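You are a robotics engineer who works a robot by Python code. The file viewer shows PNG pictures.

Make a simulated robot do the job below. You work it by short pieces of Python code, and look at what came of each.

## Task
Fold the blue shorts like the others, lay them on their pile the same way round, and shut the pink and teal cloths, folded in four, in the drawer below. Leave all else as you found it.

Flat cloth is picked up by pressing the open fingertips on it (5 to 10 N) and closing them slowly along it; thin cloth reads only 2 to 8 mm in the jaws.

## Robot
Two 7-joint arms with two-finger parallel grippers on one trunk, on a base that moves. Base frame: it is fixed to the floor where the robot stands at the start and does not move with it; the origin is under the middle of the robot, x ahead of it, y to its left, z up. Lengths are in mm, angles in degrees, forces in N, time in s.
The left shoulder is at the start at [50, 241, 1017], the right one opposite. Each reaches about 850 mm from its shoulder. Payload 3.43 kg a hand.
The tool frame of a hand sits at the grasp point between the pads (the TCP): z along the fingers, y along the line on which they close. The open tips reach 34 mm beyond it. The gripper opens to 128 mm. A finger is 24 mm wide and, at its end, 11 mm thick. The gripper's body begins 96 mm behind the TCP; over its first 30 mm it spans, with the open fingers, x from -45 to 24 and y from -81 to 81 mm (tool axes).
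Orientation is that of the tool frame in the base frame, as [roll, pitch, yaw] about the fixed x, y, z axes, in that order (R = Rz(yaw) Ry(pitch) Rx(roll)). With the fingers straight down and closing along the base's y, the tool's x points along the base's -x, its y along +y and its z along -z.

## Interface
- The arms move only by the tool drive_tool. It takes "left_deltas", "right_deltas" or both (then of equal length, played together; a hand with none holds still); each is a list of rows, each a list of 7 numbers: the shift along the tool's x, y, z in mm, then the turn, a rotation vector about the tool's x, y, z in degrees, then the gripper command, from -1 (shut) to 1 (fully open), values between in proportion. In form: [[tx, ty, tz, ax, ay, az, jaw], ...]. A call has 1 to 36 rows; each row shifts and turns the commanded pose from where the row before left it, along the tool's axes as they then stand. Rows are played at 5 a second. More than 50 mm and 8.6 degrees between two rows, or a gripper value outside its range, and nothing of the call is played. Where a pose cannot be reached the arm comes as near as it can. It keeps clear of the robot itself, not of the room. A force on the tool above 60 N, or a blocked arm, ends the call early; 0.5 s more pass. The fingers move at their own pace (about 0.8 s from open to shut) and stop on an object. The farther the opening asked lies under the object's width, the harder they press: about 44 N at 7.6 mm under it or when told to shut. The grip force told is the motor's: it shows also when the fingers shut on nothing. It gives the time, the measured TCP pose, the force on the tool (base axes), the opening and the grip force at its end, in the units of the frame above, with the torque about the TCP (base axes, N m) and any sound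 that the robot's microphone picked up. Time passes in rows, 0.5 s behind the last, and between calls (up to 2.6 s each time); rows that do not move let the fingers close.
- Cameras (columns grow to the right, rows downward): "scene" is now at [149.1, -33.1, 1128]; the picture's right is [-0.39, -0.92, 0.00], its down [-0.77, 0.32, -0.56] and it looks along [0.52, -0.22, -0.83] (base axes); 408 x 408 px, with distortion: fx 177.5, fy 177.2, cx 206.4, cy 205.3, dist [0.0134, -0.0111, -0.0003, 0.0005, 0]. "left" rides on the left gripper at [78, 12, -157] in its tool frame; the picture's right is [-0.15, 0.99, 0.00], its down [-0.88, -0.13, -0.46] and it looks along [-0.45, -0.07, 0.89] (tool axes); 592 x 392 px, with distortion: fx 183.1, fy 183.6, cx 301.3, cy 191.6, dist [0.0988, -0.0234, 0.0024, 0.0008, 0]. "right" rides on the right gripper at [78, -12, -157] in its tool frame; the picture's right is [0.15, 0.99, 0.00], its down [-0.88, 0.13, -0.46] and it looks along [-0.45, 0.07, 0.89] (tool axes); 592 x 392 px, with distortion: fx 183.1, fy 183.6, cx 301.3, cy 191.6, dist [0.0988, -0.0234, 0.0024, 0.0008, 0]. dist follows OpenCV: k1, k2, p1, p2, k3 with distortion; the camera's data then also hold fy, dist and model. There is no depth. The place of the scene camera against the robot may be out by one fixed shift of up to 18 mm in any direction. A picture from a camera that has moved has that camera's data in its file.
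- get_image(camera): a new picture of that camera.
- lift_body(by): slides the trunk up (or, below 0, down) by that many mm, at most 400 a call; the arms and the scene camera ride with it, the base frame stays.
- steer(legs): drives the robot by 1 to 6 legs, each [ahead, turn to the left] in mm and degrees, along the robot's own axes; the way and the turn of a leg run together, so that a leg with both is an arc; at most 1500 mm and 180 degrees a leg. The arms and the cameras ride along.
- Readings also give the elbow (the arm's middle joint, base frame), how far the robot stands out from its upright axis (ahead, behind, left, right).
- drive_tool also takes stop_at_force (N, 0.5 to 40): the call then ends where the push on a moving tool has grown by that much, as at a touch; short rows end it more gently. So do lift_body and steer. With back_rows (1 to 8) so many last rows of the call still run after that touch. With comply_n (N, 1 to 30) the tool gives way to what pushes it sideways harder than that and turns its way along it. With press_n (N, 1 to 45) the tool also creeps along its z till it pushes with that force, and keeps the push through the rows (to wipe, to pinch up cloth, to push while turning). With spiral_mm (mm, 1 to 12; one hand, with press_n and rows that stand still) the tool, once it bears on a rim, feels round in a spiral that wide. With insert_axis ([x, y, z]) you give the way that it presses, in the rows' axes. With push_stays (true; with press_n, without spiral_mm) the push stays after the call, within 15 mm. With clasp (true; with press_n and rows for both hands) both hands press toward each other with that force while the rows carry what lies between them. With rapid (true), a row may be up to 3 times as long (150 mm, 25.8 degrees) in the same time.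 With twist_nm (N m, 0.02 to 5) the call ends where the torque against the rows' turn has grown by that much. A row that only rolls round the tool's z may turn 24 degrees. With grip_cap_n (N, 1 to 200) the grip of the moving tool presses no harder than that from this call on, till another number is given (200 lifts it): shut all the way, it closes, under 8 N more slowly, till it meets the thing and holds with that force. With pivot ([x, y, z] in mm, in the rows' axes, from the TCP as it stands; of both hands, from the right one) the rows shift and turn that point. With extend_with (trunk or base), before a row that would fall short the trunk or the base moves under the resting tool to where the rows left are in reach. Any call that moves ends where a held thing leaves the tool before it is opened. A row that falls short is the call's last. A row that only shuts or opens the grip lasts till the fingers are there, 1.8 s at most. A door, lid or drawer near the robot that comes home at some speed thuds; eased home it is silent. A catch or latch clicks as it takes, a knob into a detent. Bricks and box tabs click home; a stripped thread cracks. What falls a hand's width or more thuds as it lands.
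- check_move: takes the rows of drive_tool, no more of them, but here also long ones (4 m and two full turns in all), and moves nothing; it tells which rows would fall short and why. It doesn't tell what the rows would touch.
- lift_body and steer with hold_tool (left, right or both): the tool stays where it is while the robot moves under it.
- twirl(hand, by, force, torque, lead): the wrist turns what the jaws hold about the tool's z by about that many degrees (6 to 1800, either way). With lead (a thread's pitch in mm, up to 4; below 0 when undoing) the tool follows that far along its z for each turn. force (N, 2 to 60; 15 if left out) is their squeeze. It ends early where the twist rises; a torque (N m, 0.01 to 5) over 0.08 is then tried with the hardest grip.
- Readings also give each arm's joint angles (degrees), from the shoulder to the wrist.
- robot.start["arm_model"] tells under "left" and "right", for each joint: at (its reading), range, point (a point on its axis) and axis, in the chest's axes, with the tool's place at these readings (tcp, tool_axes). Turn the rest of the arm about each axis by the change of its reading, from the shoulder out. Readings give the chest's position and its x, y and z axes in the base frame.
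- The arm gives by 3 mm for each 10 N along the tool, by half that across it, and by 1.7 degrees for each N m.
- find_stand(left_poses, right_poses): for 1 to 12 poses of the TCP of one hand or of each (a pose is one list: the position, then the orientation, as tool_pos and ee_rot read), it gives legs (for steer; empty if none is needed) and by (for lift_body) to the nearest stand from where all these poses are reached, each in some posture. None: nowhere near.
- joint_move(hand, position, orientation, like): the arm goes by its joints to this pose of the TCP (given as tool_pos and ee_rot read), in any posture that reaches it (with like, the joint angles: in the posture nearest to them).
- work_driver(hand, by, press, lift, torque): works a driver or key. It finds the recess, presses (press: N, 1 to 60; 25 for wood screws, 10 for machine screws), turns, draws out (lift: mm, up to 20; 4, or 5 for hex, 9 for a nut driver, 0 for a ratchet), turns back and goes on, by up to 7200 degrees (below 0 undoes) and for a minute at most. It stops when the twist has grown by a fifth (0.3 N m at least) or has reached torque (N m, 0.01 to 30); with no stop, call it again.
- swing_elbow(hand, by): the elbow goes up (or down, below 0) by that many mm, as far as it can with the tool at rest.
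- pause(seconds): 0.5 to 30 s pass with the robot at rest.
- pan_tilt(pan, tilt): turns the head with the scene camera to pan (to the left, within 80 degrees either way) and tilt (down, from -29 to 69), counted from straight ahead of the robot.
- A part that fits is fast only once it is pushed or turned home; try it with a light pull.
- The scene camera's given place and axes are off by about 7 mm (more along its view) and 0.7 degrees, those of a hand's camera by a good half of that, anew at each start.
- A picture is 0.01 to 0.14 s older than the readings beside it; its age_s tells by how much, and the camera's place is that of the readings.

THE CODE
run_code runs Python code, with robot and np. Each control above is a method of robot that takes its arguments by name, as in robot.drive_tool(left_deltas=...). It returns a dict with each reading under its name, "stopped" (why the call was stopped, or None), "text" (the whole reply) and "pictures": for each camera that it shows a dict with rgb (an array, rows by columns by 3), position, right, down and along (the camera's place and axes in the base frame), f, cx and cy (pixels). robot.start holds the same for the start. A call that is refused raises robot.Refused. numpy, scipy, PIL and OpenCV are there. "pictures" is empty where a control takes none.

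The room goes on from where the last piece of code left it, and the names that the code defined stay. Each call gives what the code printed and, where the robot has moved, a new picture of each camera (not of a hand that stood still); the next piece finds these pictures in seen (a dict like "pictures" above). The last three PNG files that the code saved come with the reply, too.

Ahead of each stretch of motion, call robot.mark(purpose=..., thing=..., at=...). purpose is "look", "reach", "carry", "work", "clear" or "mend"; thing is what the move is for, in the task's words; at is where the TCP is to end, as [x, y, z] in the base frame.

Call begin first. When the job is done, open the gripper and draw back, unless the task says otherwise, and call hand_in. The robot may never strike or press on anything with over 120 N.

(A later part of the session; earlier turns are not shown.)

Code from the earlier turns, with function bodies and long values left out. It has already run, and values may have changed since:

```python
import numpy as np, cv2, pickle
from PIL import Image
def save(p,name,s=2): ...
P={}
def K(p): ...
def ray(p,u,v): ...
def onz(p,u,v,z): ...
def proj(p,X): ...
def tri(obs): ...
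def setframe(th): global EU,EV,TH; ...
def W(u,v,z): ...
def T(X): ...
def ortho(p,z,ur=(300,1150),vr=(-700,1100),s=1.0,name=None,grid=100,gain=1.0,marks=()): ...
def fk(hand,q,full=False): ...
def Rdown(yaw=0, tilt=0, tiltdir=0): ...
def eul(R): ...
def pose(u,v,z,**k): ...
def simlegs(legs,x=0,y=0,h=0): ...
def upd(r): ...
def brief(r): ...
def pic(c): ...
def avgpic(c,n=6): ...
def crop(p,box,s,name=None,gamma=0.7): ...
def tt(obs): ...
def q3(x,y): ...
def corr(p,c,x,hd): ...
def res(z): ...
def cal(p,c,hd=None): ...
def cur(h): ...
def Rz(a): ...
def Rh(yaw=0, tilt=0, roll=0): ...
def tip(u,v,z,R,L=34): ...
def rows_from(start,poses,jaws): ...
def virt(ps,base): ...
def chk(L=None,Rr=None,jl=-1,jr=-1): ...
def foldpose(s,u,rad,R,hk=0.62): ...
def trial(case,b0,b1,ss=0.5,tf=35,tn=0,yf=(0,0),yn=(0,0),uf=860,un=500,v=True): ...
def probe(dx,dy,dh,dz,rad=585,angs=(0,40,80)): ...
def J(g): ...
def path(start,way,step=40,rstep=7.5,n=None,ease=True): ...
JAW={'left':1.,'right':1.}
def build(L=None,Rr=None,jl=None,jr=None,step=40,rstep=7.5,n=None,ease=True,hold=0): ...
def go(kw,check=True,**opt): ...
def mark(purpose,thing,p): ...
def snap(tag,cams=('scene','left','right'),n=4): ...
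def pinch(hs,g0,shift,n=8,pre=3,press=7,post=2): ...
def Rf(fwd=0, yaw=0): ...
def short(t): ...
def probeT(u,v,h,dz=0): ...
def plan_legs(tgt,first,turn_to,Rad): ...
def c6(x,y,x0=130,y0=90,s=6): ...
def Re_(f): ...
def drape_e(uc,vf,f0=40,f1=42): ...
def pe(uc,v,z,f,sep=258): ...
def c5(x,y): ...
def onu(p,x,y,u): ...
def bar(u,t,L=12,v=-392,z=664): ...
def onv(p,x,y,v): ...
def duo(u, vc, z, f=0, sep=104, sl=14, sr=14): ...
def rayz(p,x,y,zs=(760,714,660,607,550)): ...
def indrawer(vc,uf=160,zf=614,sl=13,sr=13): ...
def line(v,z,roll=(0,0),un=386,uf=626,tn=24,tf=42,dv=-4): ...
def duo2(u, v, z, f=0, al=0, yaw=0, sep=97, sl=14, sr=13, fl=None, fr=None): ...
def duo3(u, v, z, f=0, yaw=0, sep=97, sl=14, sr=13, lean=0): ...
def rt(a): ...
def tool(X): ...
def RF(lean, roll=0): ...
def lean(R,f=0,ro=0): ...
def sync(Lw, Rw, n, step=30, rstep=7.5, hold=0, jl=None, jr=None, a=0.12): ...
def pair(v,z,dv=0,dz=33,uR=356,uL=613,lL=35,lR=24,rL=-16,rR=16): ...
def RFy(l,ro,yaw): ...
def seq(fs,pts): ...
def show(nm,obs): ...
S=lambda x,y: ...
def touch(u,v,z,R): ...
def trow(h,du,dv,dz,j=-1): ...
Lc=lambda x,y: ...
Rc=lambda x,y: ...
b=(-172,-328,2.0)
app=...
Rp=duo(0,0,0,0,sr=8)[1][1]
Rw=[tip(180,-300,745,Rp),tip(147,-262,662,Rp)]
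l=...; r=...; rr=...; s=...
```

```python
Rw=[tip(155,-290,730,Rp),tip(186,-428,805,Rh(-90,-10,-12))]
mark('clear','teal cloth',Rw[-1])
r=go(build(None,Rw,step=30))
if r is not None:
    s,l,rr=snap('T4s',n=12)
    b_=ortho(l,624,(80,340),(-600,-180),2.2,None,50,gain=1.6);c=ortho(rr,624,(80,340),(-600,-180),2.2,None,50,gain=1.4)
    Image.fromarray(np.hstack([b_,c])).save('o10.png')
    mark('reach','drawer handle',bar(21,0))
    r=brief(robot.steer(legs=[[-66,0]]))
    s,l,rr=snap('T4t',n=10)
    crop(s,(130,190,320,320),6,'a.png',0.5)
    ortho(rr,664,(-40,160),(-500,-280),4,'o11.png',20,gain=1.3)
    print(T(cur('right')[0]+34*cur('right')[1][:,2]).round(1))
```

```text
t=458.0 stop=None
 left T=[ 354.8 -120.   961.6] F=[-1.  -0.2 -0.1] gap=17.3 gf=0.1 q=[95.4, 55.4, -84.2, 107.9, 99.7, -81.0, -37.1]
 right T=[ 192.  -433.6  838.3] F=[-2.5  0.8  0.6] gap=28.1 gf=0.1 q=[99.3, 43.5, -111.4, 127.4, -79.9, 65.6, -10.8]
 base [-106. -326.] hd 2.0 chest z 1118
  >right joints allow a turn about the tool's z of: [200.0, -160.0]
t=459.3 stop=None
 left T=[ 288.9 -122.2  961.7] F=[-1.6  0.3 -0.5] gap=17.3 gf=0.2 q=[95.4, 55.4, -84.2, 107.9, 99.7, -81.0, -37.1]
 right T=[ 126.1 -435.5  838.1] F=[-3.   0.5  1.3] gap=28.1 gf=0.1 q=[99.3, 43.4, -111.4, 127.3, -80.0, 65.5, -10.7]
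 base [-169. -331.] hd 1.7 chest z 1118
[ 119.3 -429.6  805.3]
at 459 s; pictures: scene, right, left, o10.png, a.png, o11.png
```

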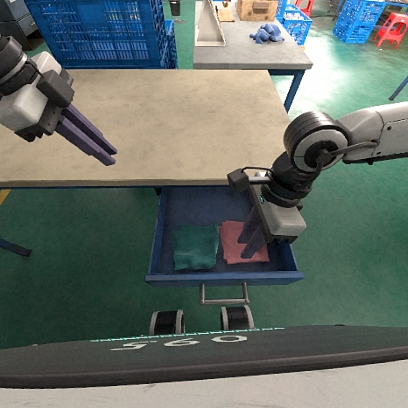

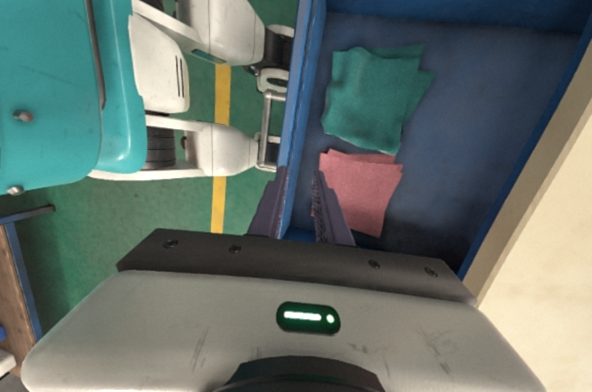

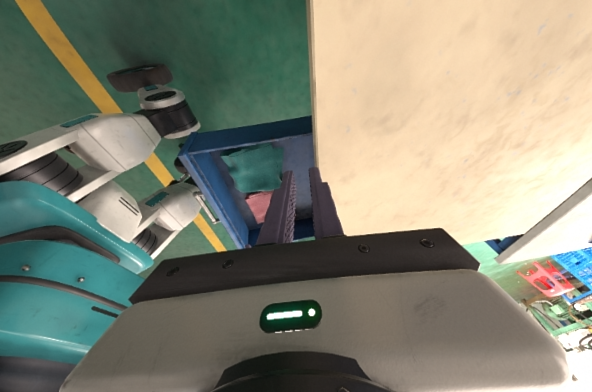

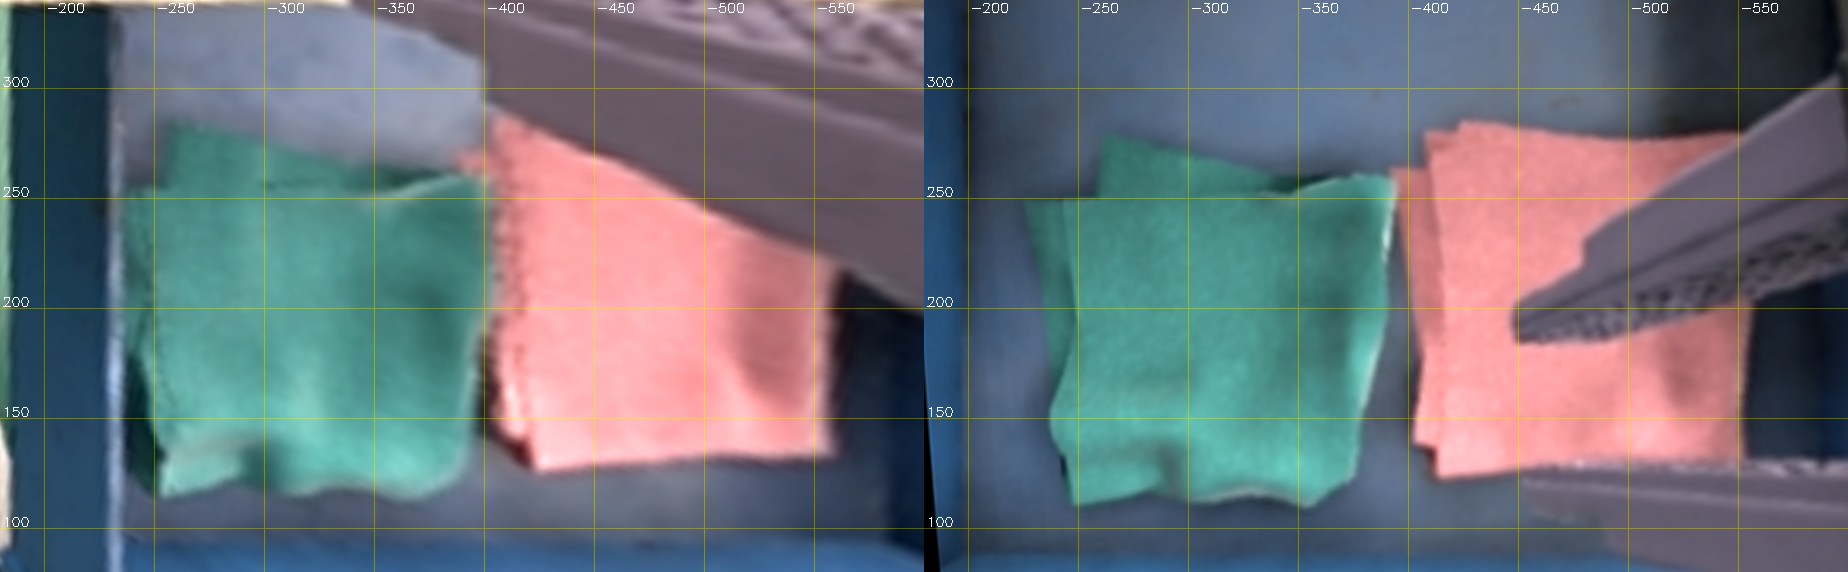

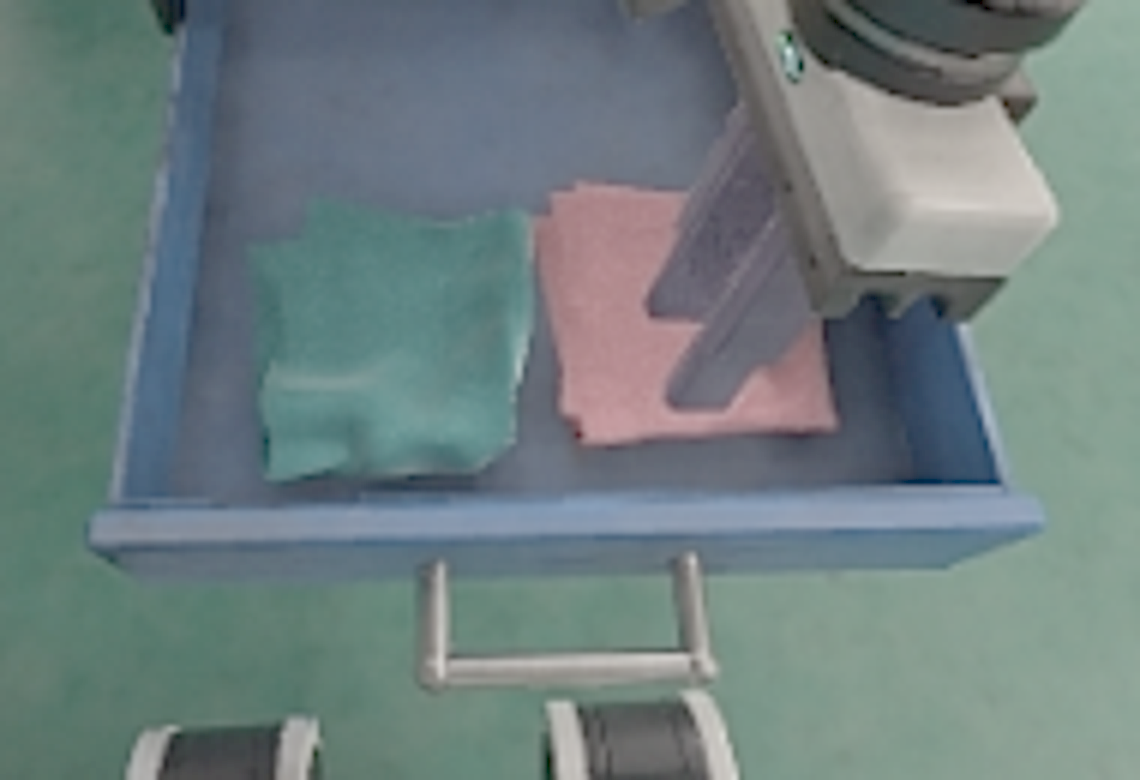

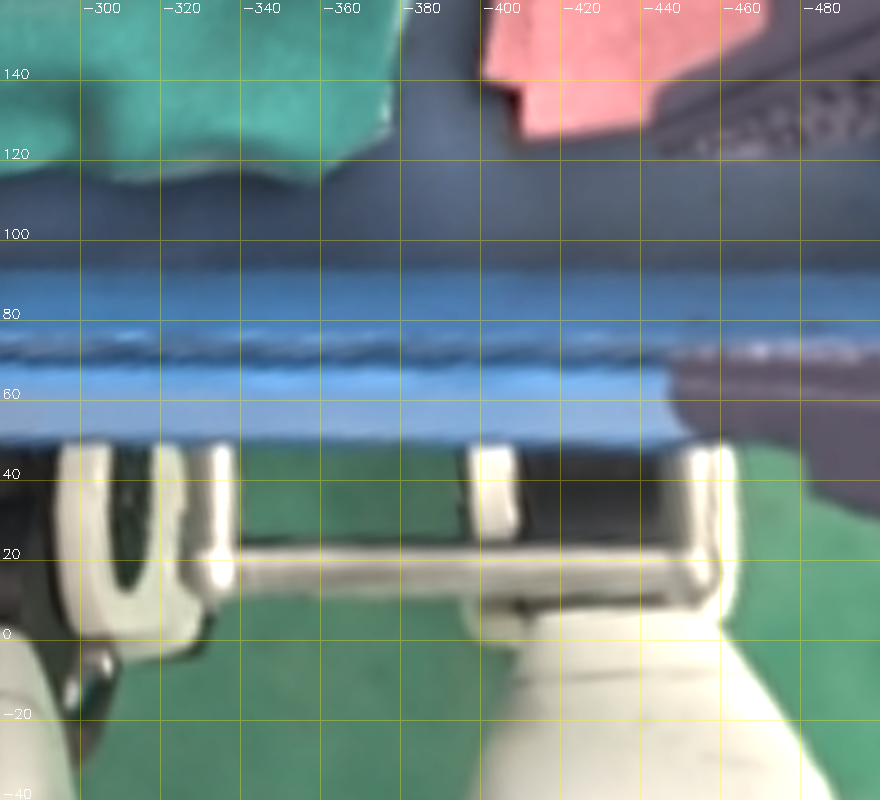

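```python
app=[tip(60,-412,768,Rh(-90,-8,-14)),tip(22,-400,734,Rh(-90,-6,-14)),tip(19,-394,680,Rf(-6)),bar(19.5,0)]
kw=build(None,app,step=20,rstep=5)
kw['right_deltas']=list(kw['right_deltas'])+[[0]*6+[-1]]*2
mark('reach','drawer handle',app[-1])
r=go(kw)
print(r['text'][:50] if r else None)
```

```text
t=463.3 stop=None
 left T=[ 288.8 -122.2  961.5] F=[-1.4 -0.6 -1.4] gap=17.3 gf=0.0 q=[95.6, 55.3, -84.3, 107.9, 99.8, -81.0, -37.1]
 right T=[  20.  -392.2  675.5] F=[0.8 0.8 0.7] gap=13.6 gf=44.3 q=[76.5, 12.5, -128.6, 128.1, -128.4, 68.6, 39.7]
 base [-170. -331.] hd 1.7 chest z 1117
  >right joints allow a turn about the tool's z of: [180.0, -40.0]
time_s: 463.3
left_tool_pos: [307.4, 61.8, 961.5]
at 463 s; pictures: scene, right
```

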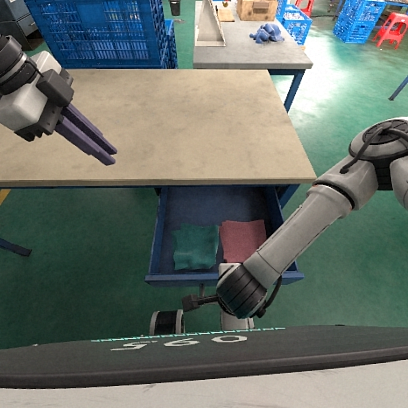

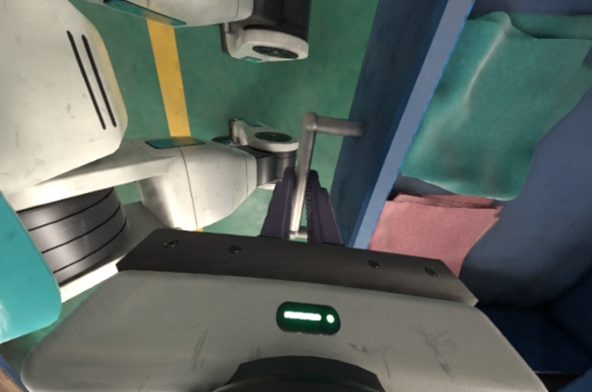

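```python
mark('work','drawer',bar(301,30))
kw=build(None,[bar(100,12),bar(190,22),bar(270,30),bar(286,30)],step=14,rstep=3)
print(len(kw['right_deltas']))
r=go(kw)
print([x for x in r['text'].split('\n') if 'sound' in x.lower() or 'stop' in x.lower()] if r else None)
print(T(cur('right')[0]+12*cur('right')[1][:,2]).round(1))
```

```text
24
t=468.4 stop=None
 left T=[ 287.7 -122.5  962.4] F=[-0.7 -0.9 -1.7] gap=17.3 gf=0.0 q=[95.5, 55.4, -84.4, 107.9, 99.7, -80.8, -37.1]
 right T=[ 268.4 -392.7  674.3] F=[-19.8  -6.2   5.8] gap=13.8 gf=44.6 q=[83.9, 14.3, -131.1, 105.6, -142.6, 62.3, 30.4]
 base [-170. -331.] hd 1.7 chest z 1119
  >right joints allow a turn about the tool's z of: [180.0, -220.0]
[]
[ 274.1 -392.7  663.8]
at 468 s; pictures: scene, right
```

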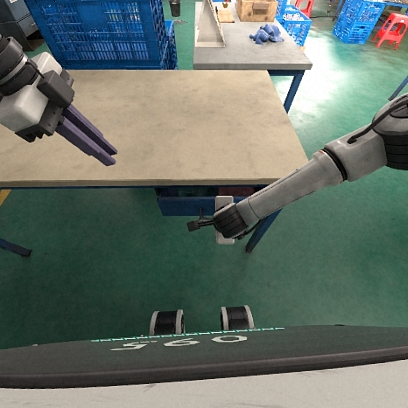

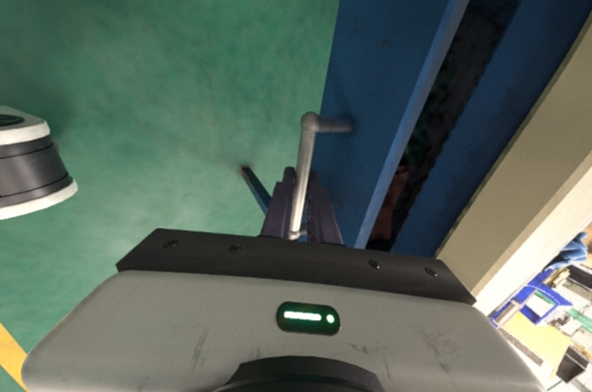

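```python
rows=[trow('right',4,0,0)]*10
r=go({'right_deltas':rows},stop_at_force=13)
print(r['stopped'],[x for x in r['text'].split('\n') if 'sound' in x.lower() or 'click' in x.lower() or 'thud' in x.lower()])
print(T(cur('right')[0]+12*cur('right')[1][:,2]).round(1))
s,l,rr=snap('T4u',n=8)
crop(rr,(270,0,592,280),3,'c.png',0.5);
```

```text
t=470.8 stop=stopped in row 10 (right hand): the force on the tool changed by as much as was asked; the commanded pose now lies on the row's line, as far along as the tool got
 left T=[ 288.7 -122.3  962. ] F=[-0.8 -0.3 -0.3] gap=17.3 gf=0.1 q=[95.6, 55.4, -84.3, 107.9, 99.8, -81.0, -37.1]
 right T=[ 295.1 -392.8  674.3] F=[-4.9 -3.6  2.1] gap=13.8 gf=44.4 q=[85.1, 13.8, -131.2, 101.3, -140.0, 58.7, 27.2]
 base [-169. -331.] hd 1.7 chest z 1118
  >right joints allow a turn about the tool's z of: [180.0, -210.0]
  >heard: thud
  >stopped in row 10 (right hand): the force on the tool changed by as much as was asked; the commanded pose now lies on the row's line, as far along as the tool got
stopped in row 10 (right hand): the force on the tool changed by as much as was asked; the commanded pose now lies on the row's line, as far along as the tool got ['heard: thud']
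[ 300.8 -392.8  663.8]
at 471 s; pictures: scene, right, c.png
```

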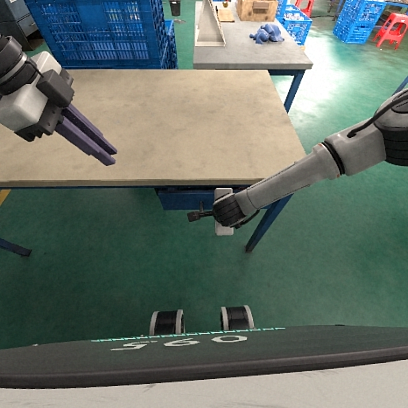

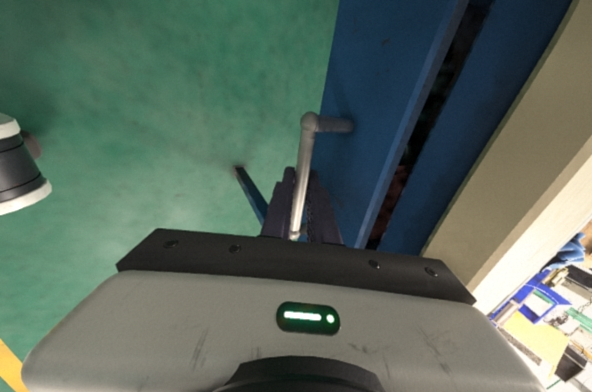

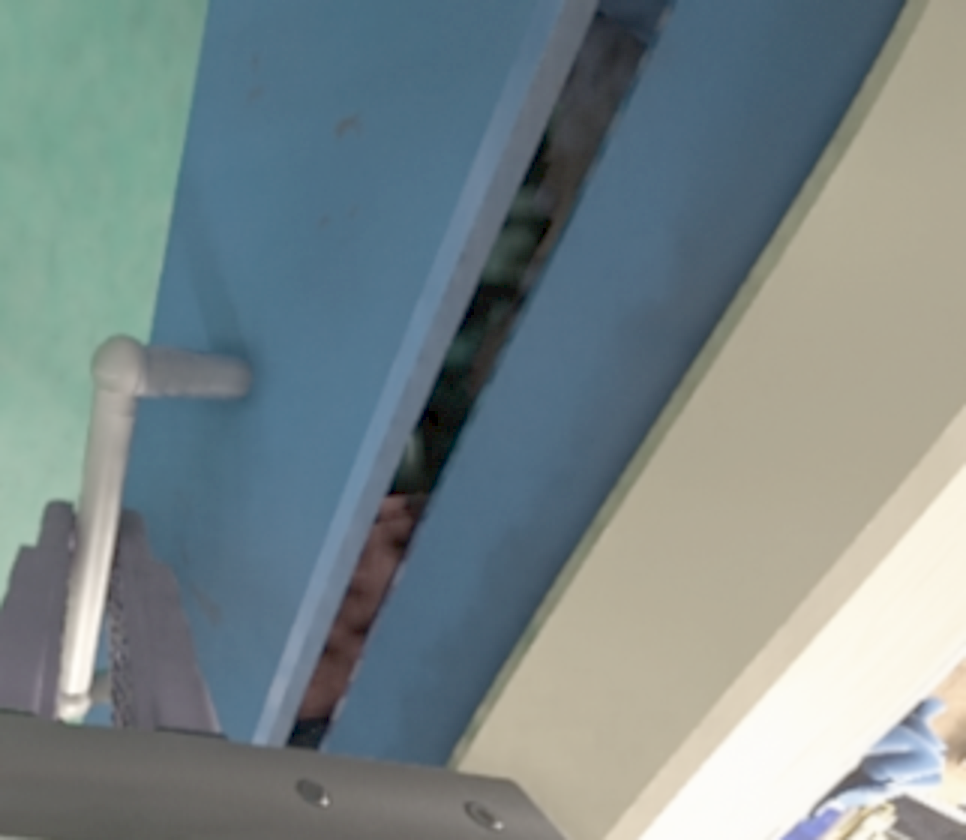

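```python
ims=[]
for t in ('r31','r32','r33','rT4u'):
    im=crop(P[t],(200,0,592,300),2,None,0.55).copy();cv2.putText(im,t+str(T(P[t]['position']).round(0)),(5,25),0,0.8,(255,255,0),2);ims.append(im)
Image.fromarray(np.vstack([np.hstack(ims[:2]),np.hstack(ims[2:])])).save('a.png')
Rw=[bar(299,30,L=40),bar(285,28,L=80,z=670),tip(200,-420,760,Rh(-90,-10,16)),tip(190,-470,860,Rh(-90,-12,10))]
print([T(p[0]+34*p[1][:,2]).round(0) for p in Rw]);print(short(chk(None,Rw,jr=J(28))['text']))
```

```text
[array([ 296., -392.,  669.]), array([ 263., -392.,  711.]), array([ 200., -420.,  760.]), array([ 190., -470.,  860.])]
every row is in reach
at 471 s; pictures: scene, a.png
```

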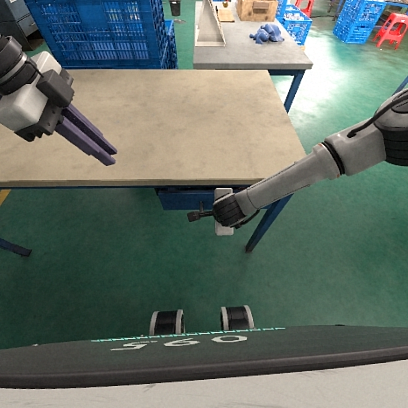

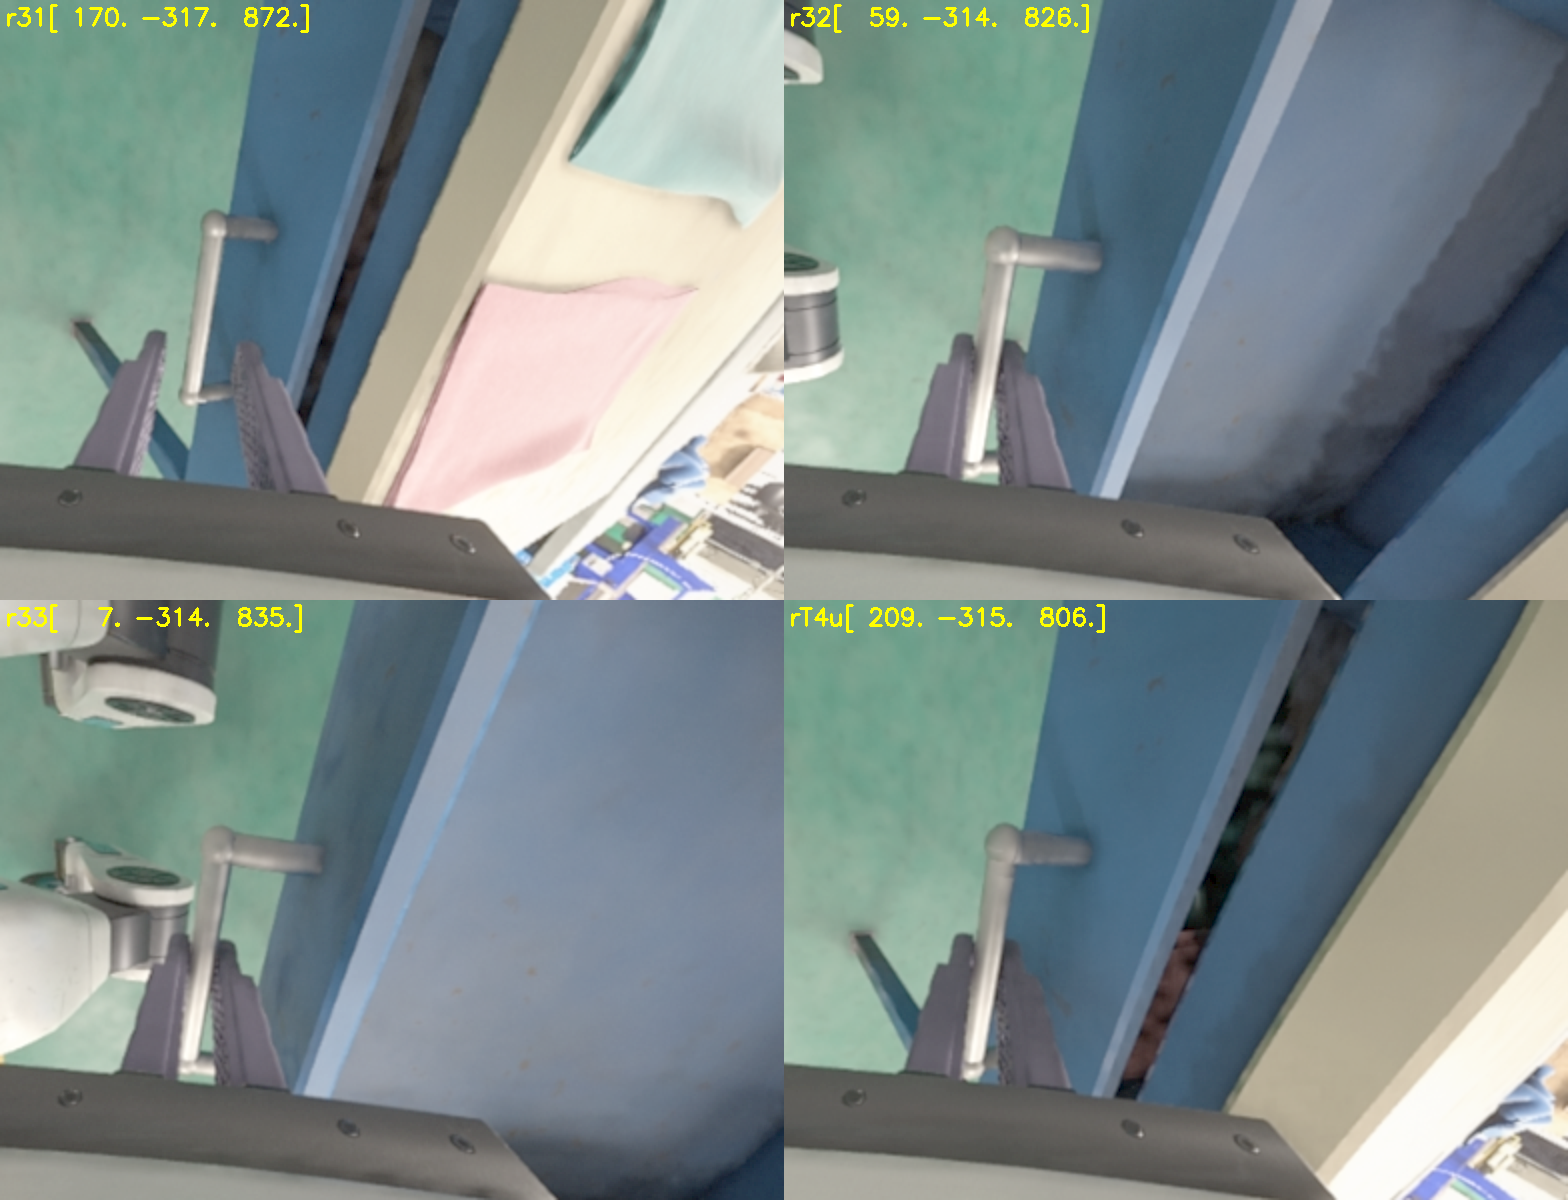

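```python
Rw=[bar(300.5,30,L=45),bar(296,29,L=85,z=666),tip(205,-425,765,Rh(-90,-10,16)),tip(190,-480,860,Rh(-90,-12,10))]
kw=build(None,Rw,step=26);n=len(kw['right_deltas'])
for i in range(n): kw['right_deltas'][i][6]=float(np.interp(i,[5,n-3],[J(28),J(90)]))
kw['right_deltas']=[[0]*6+[J(28)]]*3+list(kw['right_deltas'])
kw['left_deltas']=[[0]*6+[float(np.interp(i,[8,n],[J(17),J(90)]))] for i in range(n+3)]
mark('clear','drawer handle',Rw[-1])
r=go(kw)
s,l,rr=snap('T4v',n=10)
save(s,'s.png',2)
ortho(rr,664,(240,400),(-500,-280),4,'o11.png',20,gain=1.5)
Image.fromarray(np.hstack([crop(P['rT3l'],(90,130,190,210),7,None,0.7),crop(P['rT3p'],(0,0,110,80),7,None,0.7)])).save('b.png')
```

```text
t=475.5 stop=None
 left T=[ 288.5 -122.1  961.9] F=[-0.3 -0.2 -0.7] gap=90.4 gf=0.0 q=[95.1, 55.4, -83.7, 107.8, 99.8, -81.2, -37.2]
 right T=[ 180.  -487.4  890.7] F=[-3.2  0.3 -1. ] gap=89.9 gf=0.1 q=[121.6, 56.6, -124.6, 139.2, -94.2, 58.6, -6.9]
 base [-170. -331.] hd 1.7 chest z 1118
  >left joints allow a turn about the tool's z of: [130.0, -210.0]
  >right joints allow a turn about the tool's z of: [180.0, -160.0]
at 475 s; pictures: scene, right, left, s.png, o11.png, b.png
```

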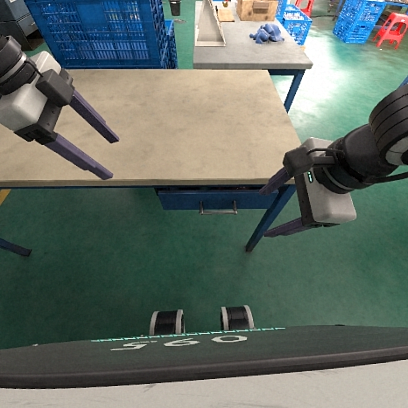

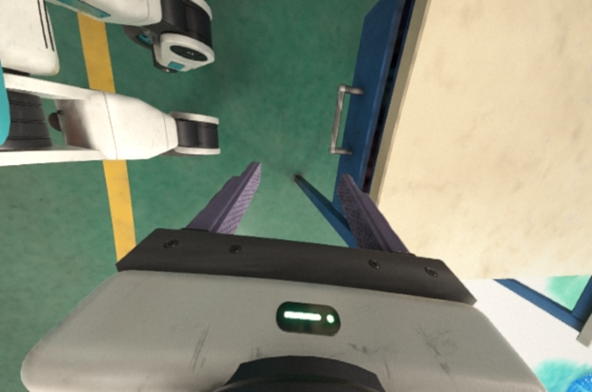

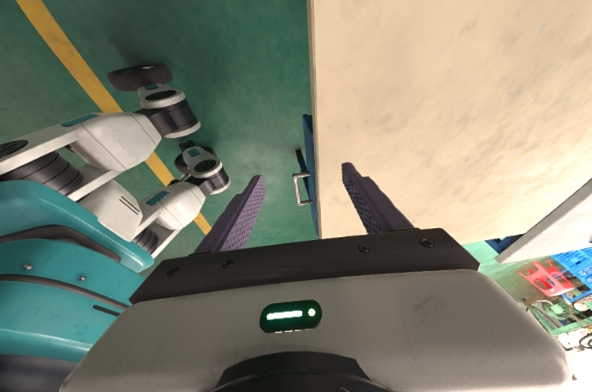

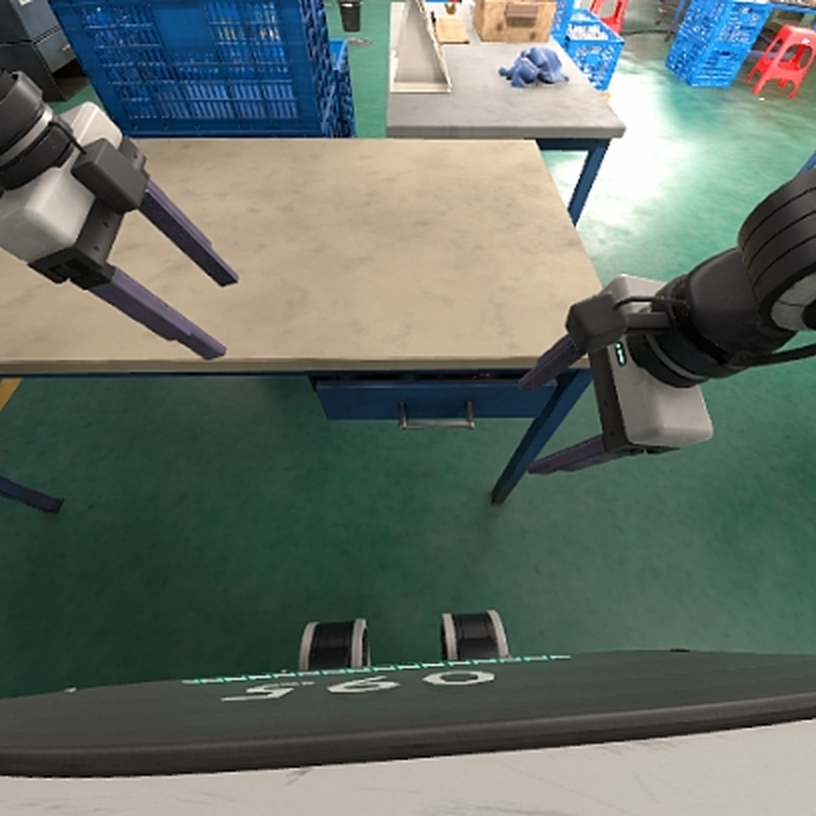

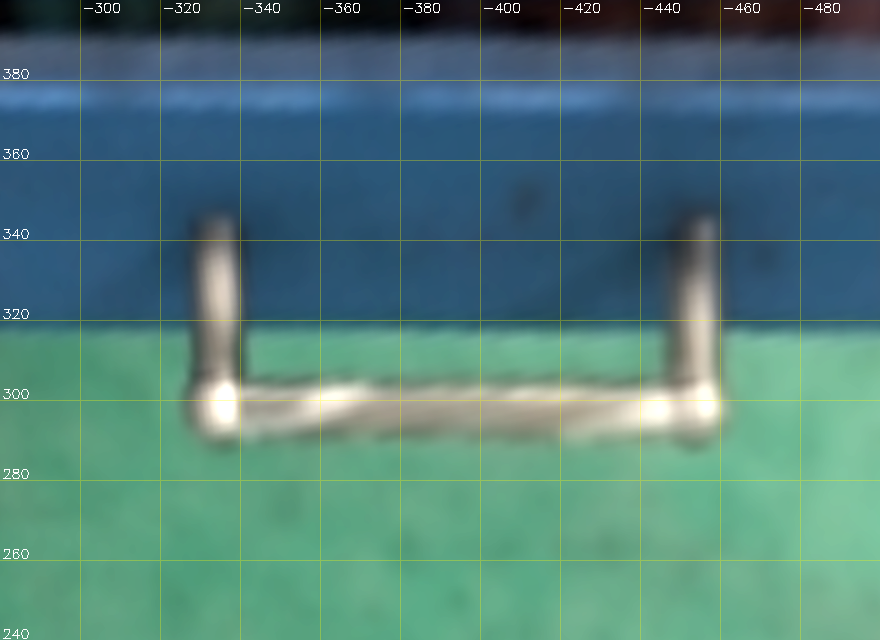

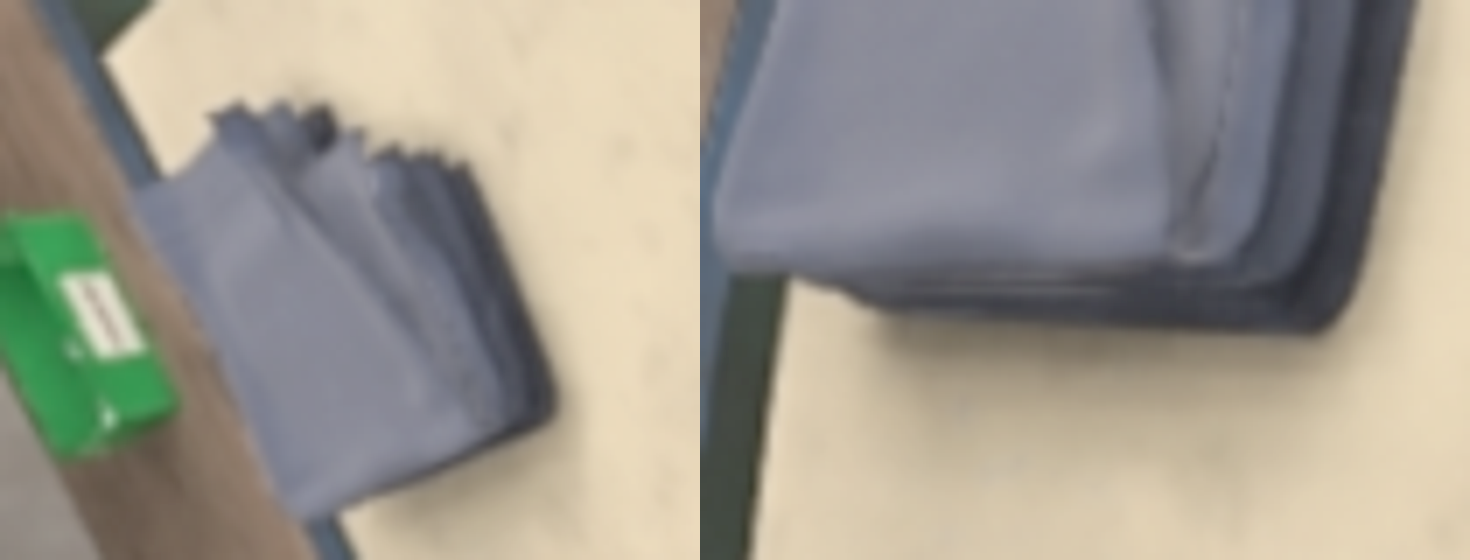

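Request:
hand_in()

```text
Handed in.
```

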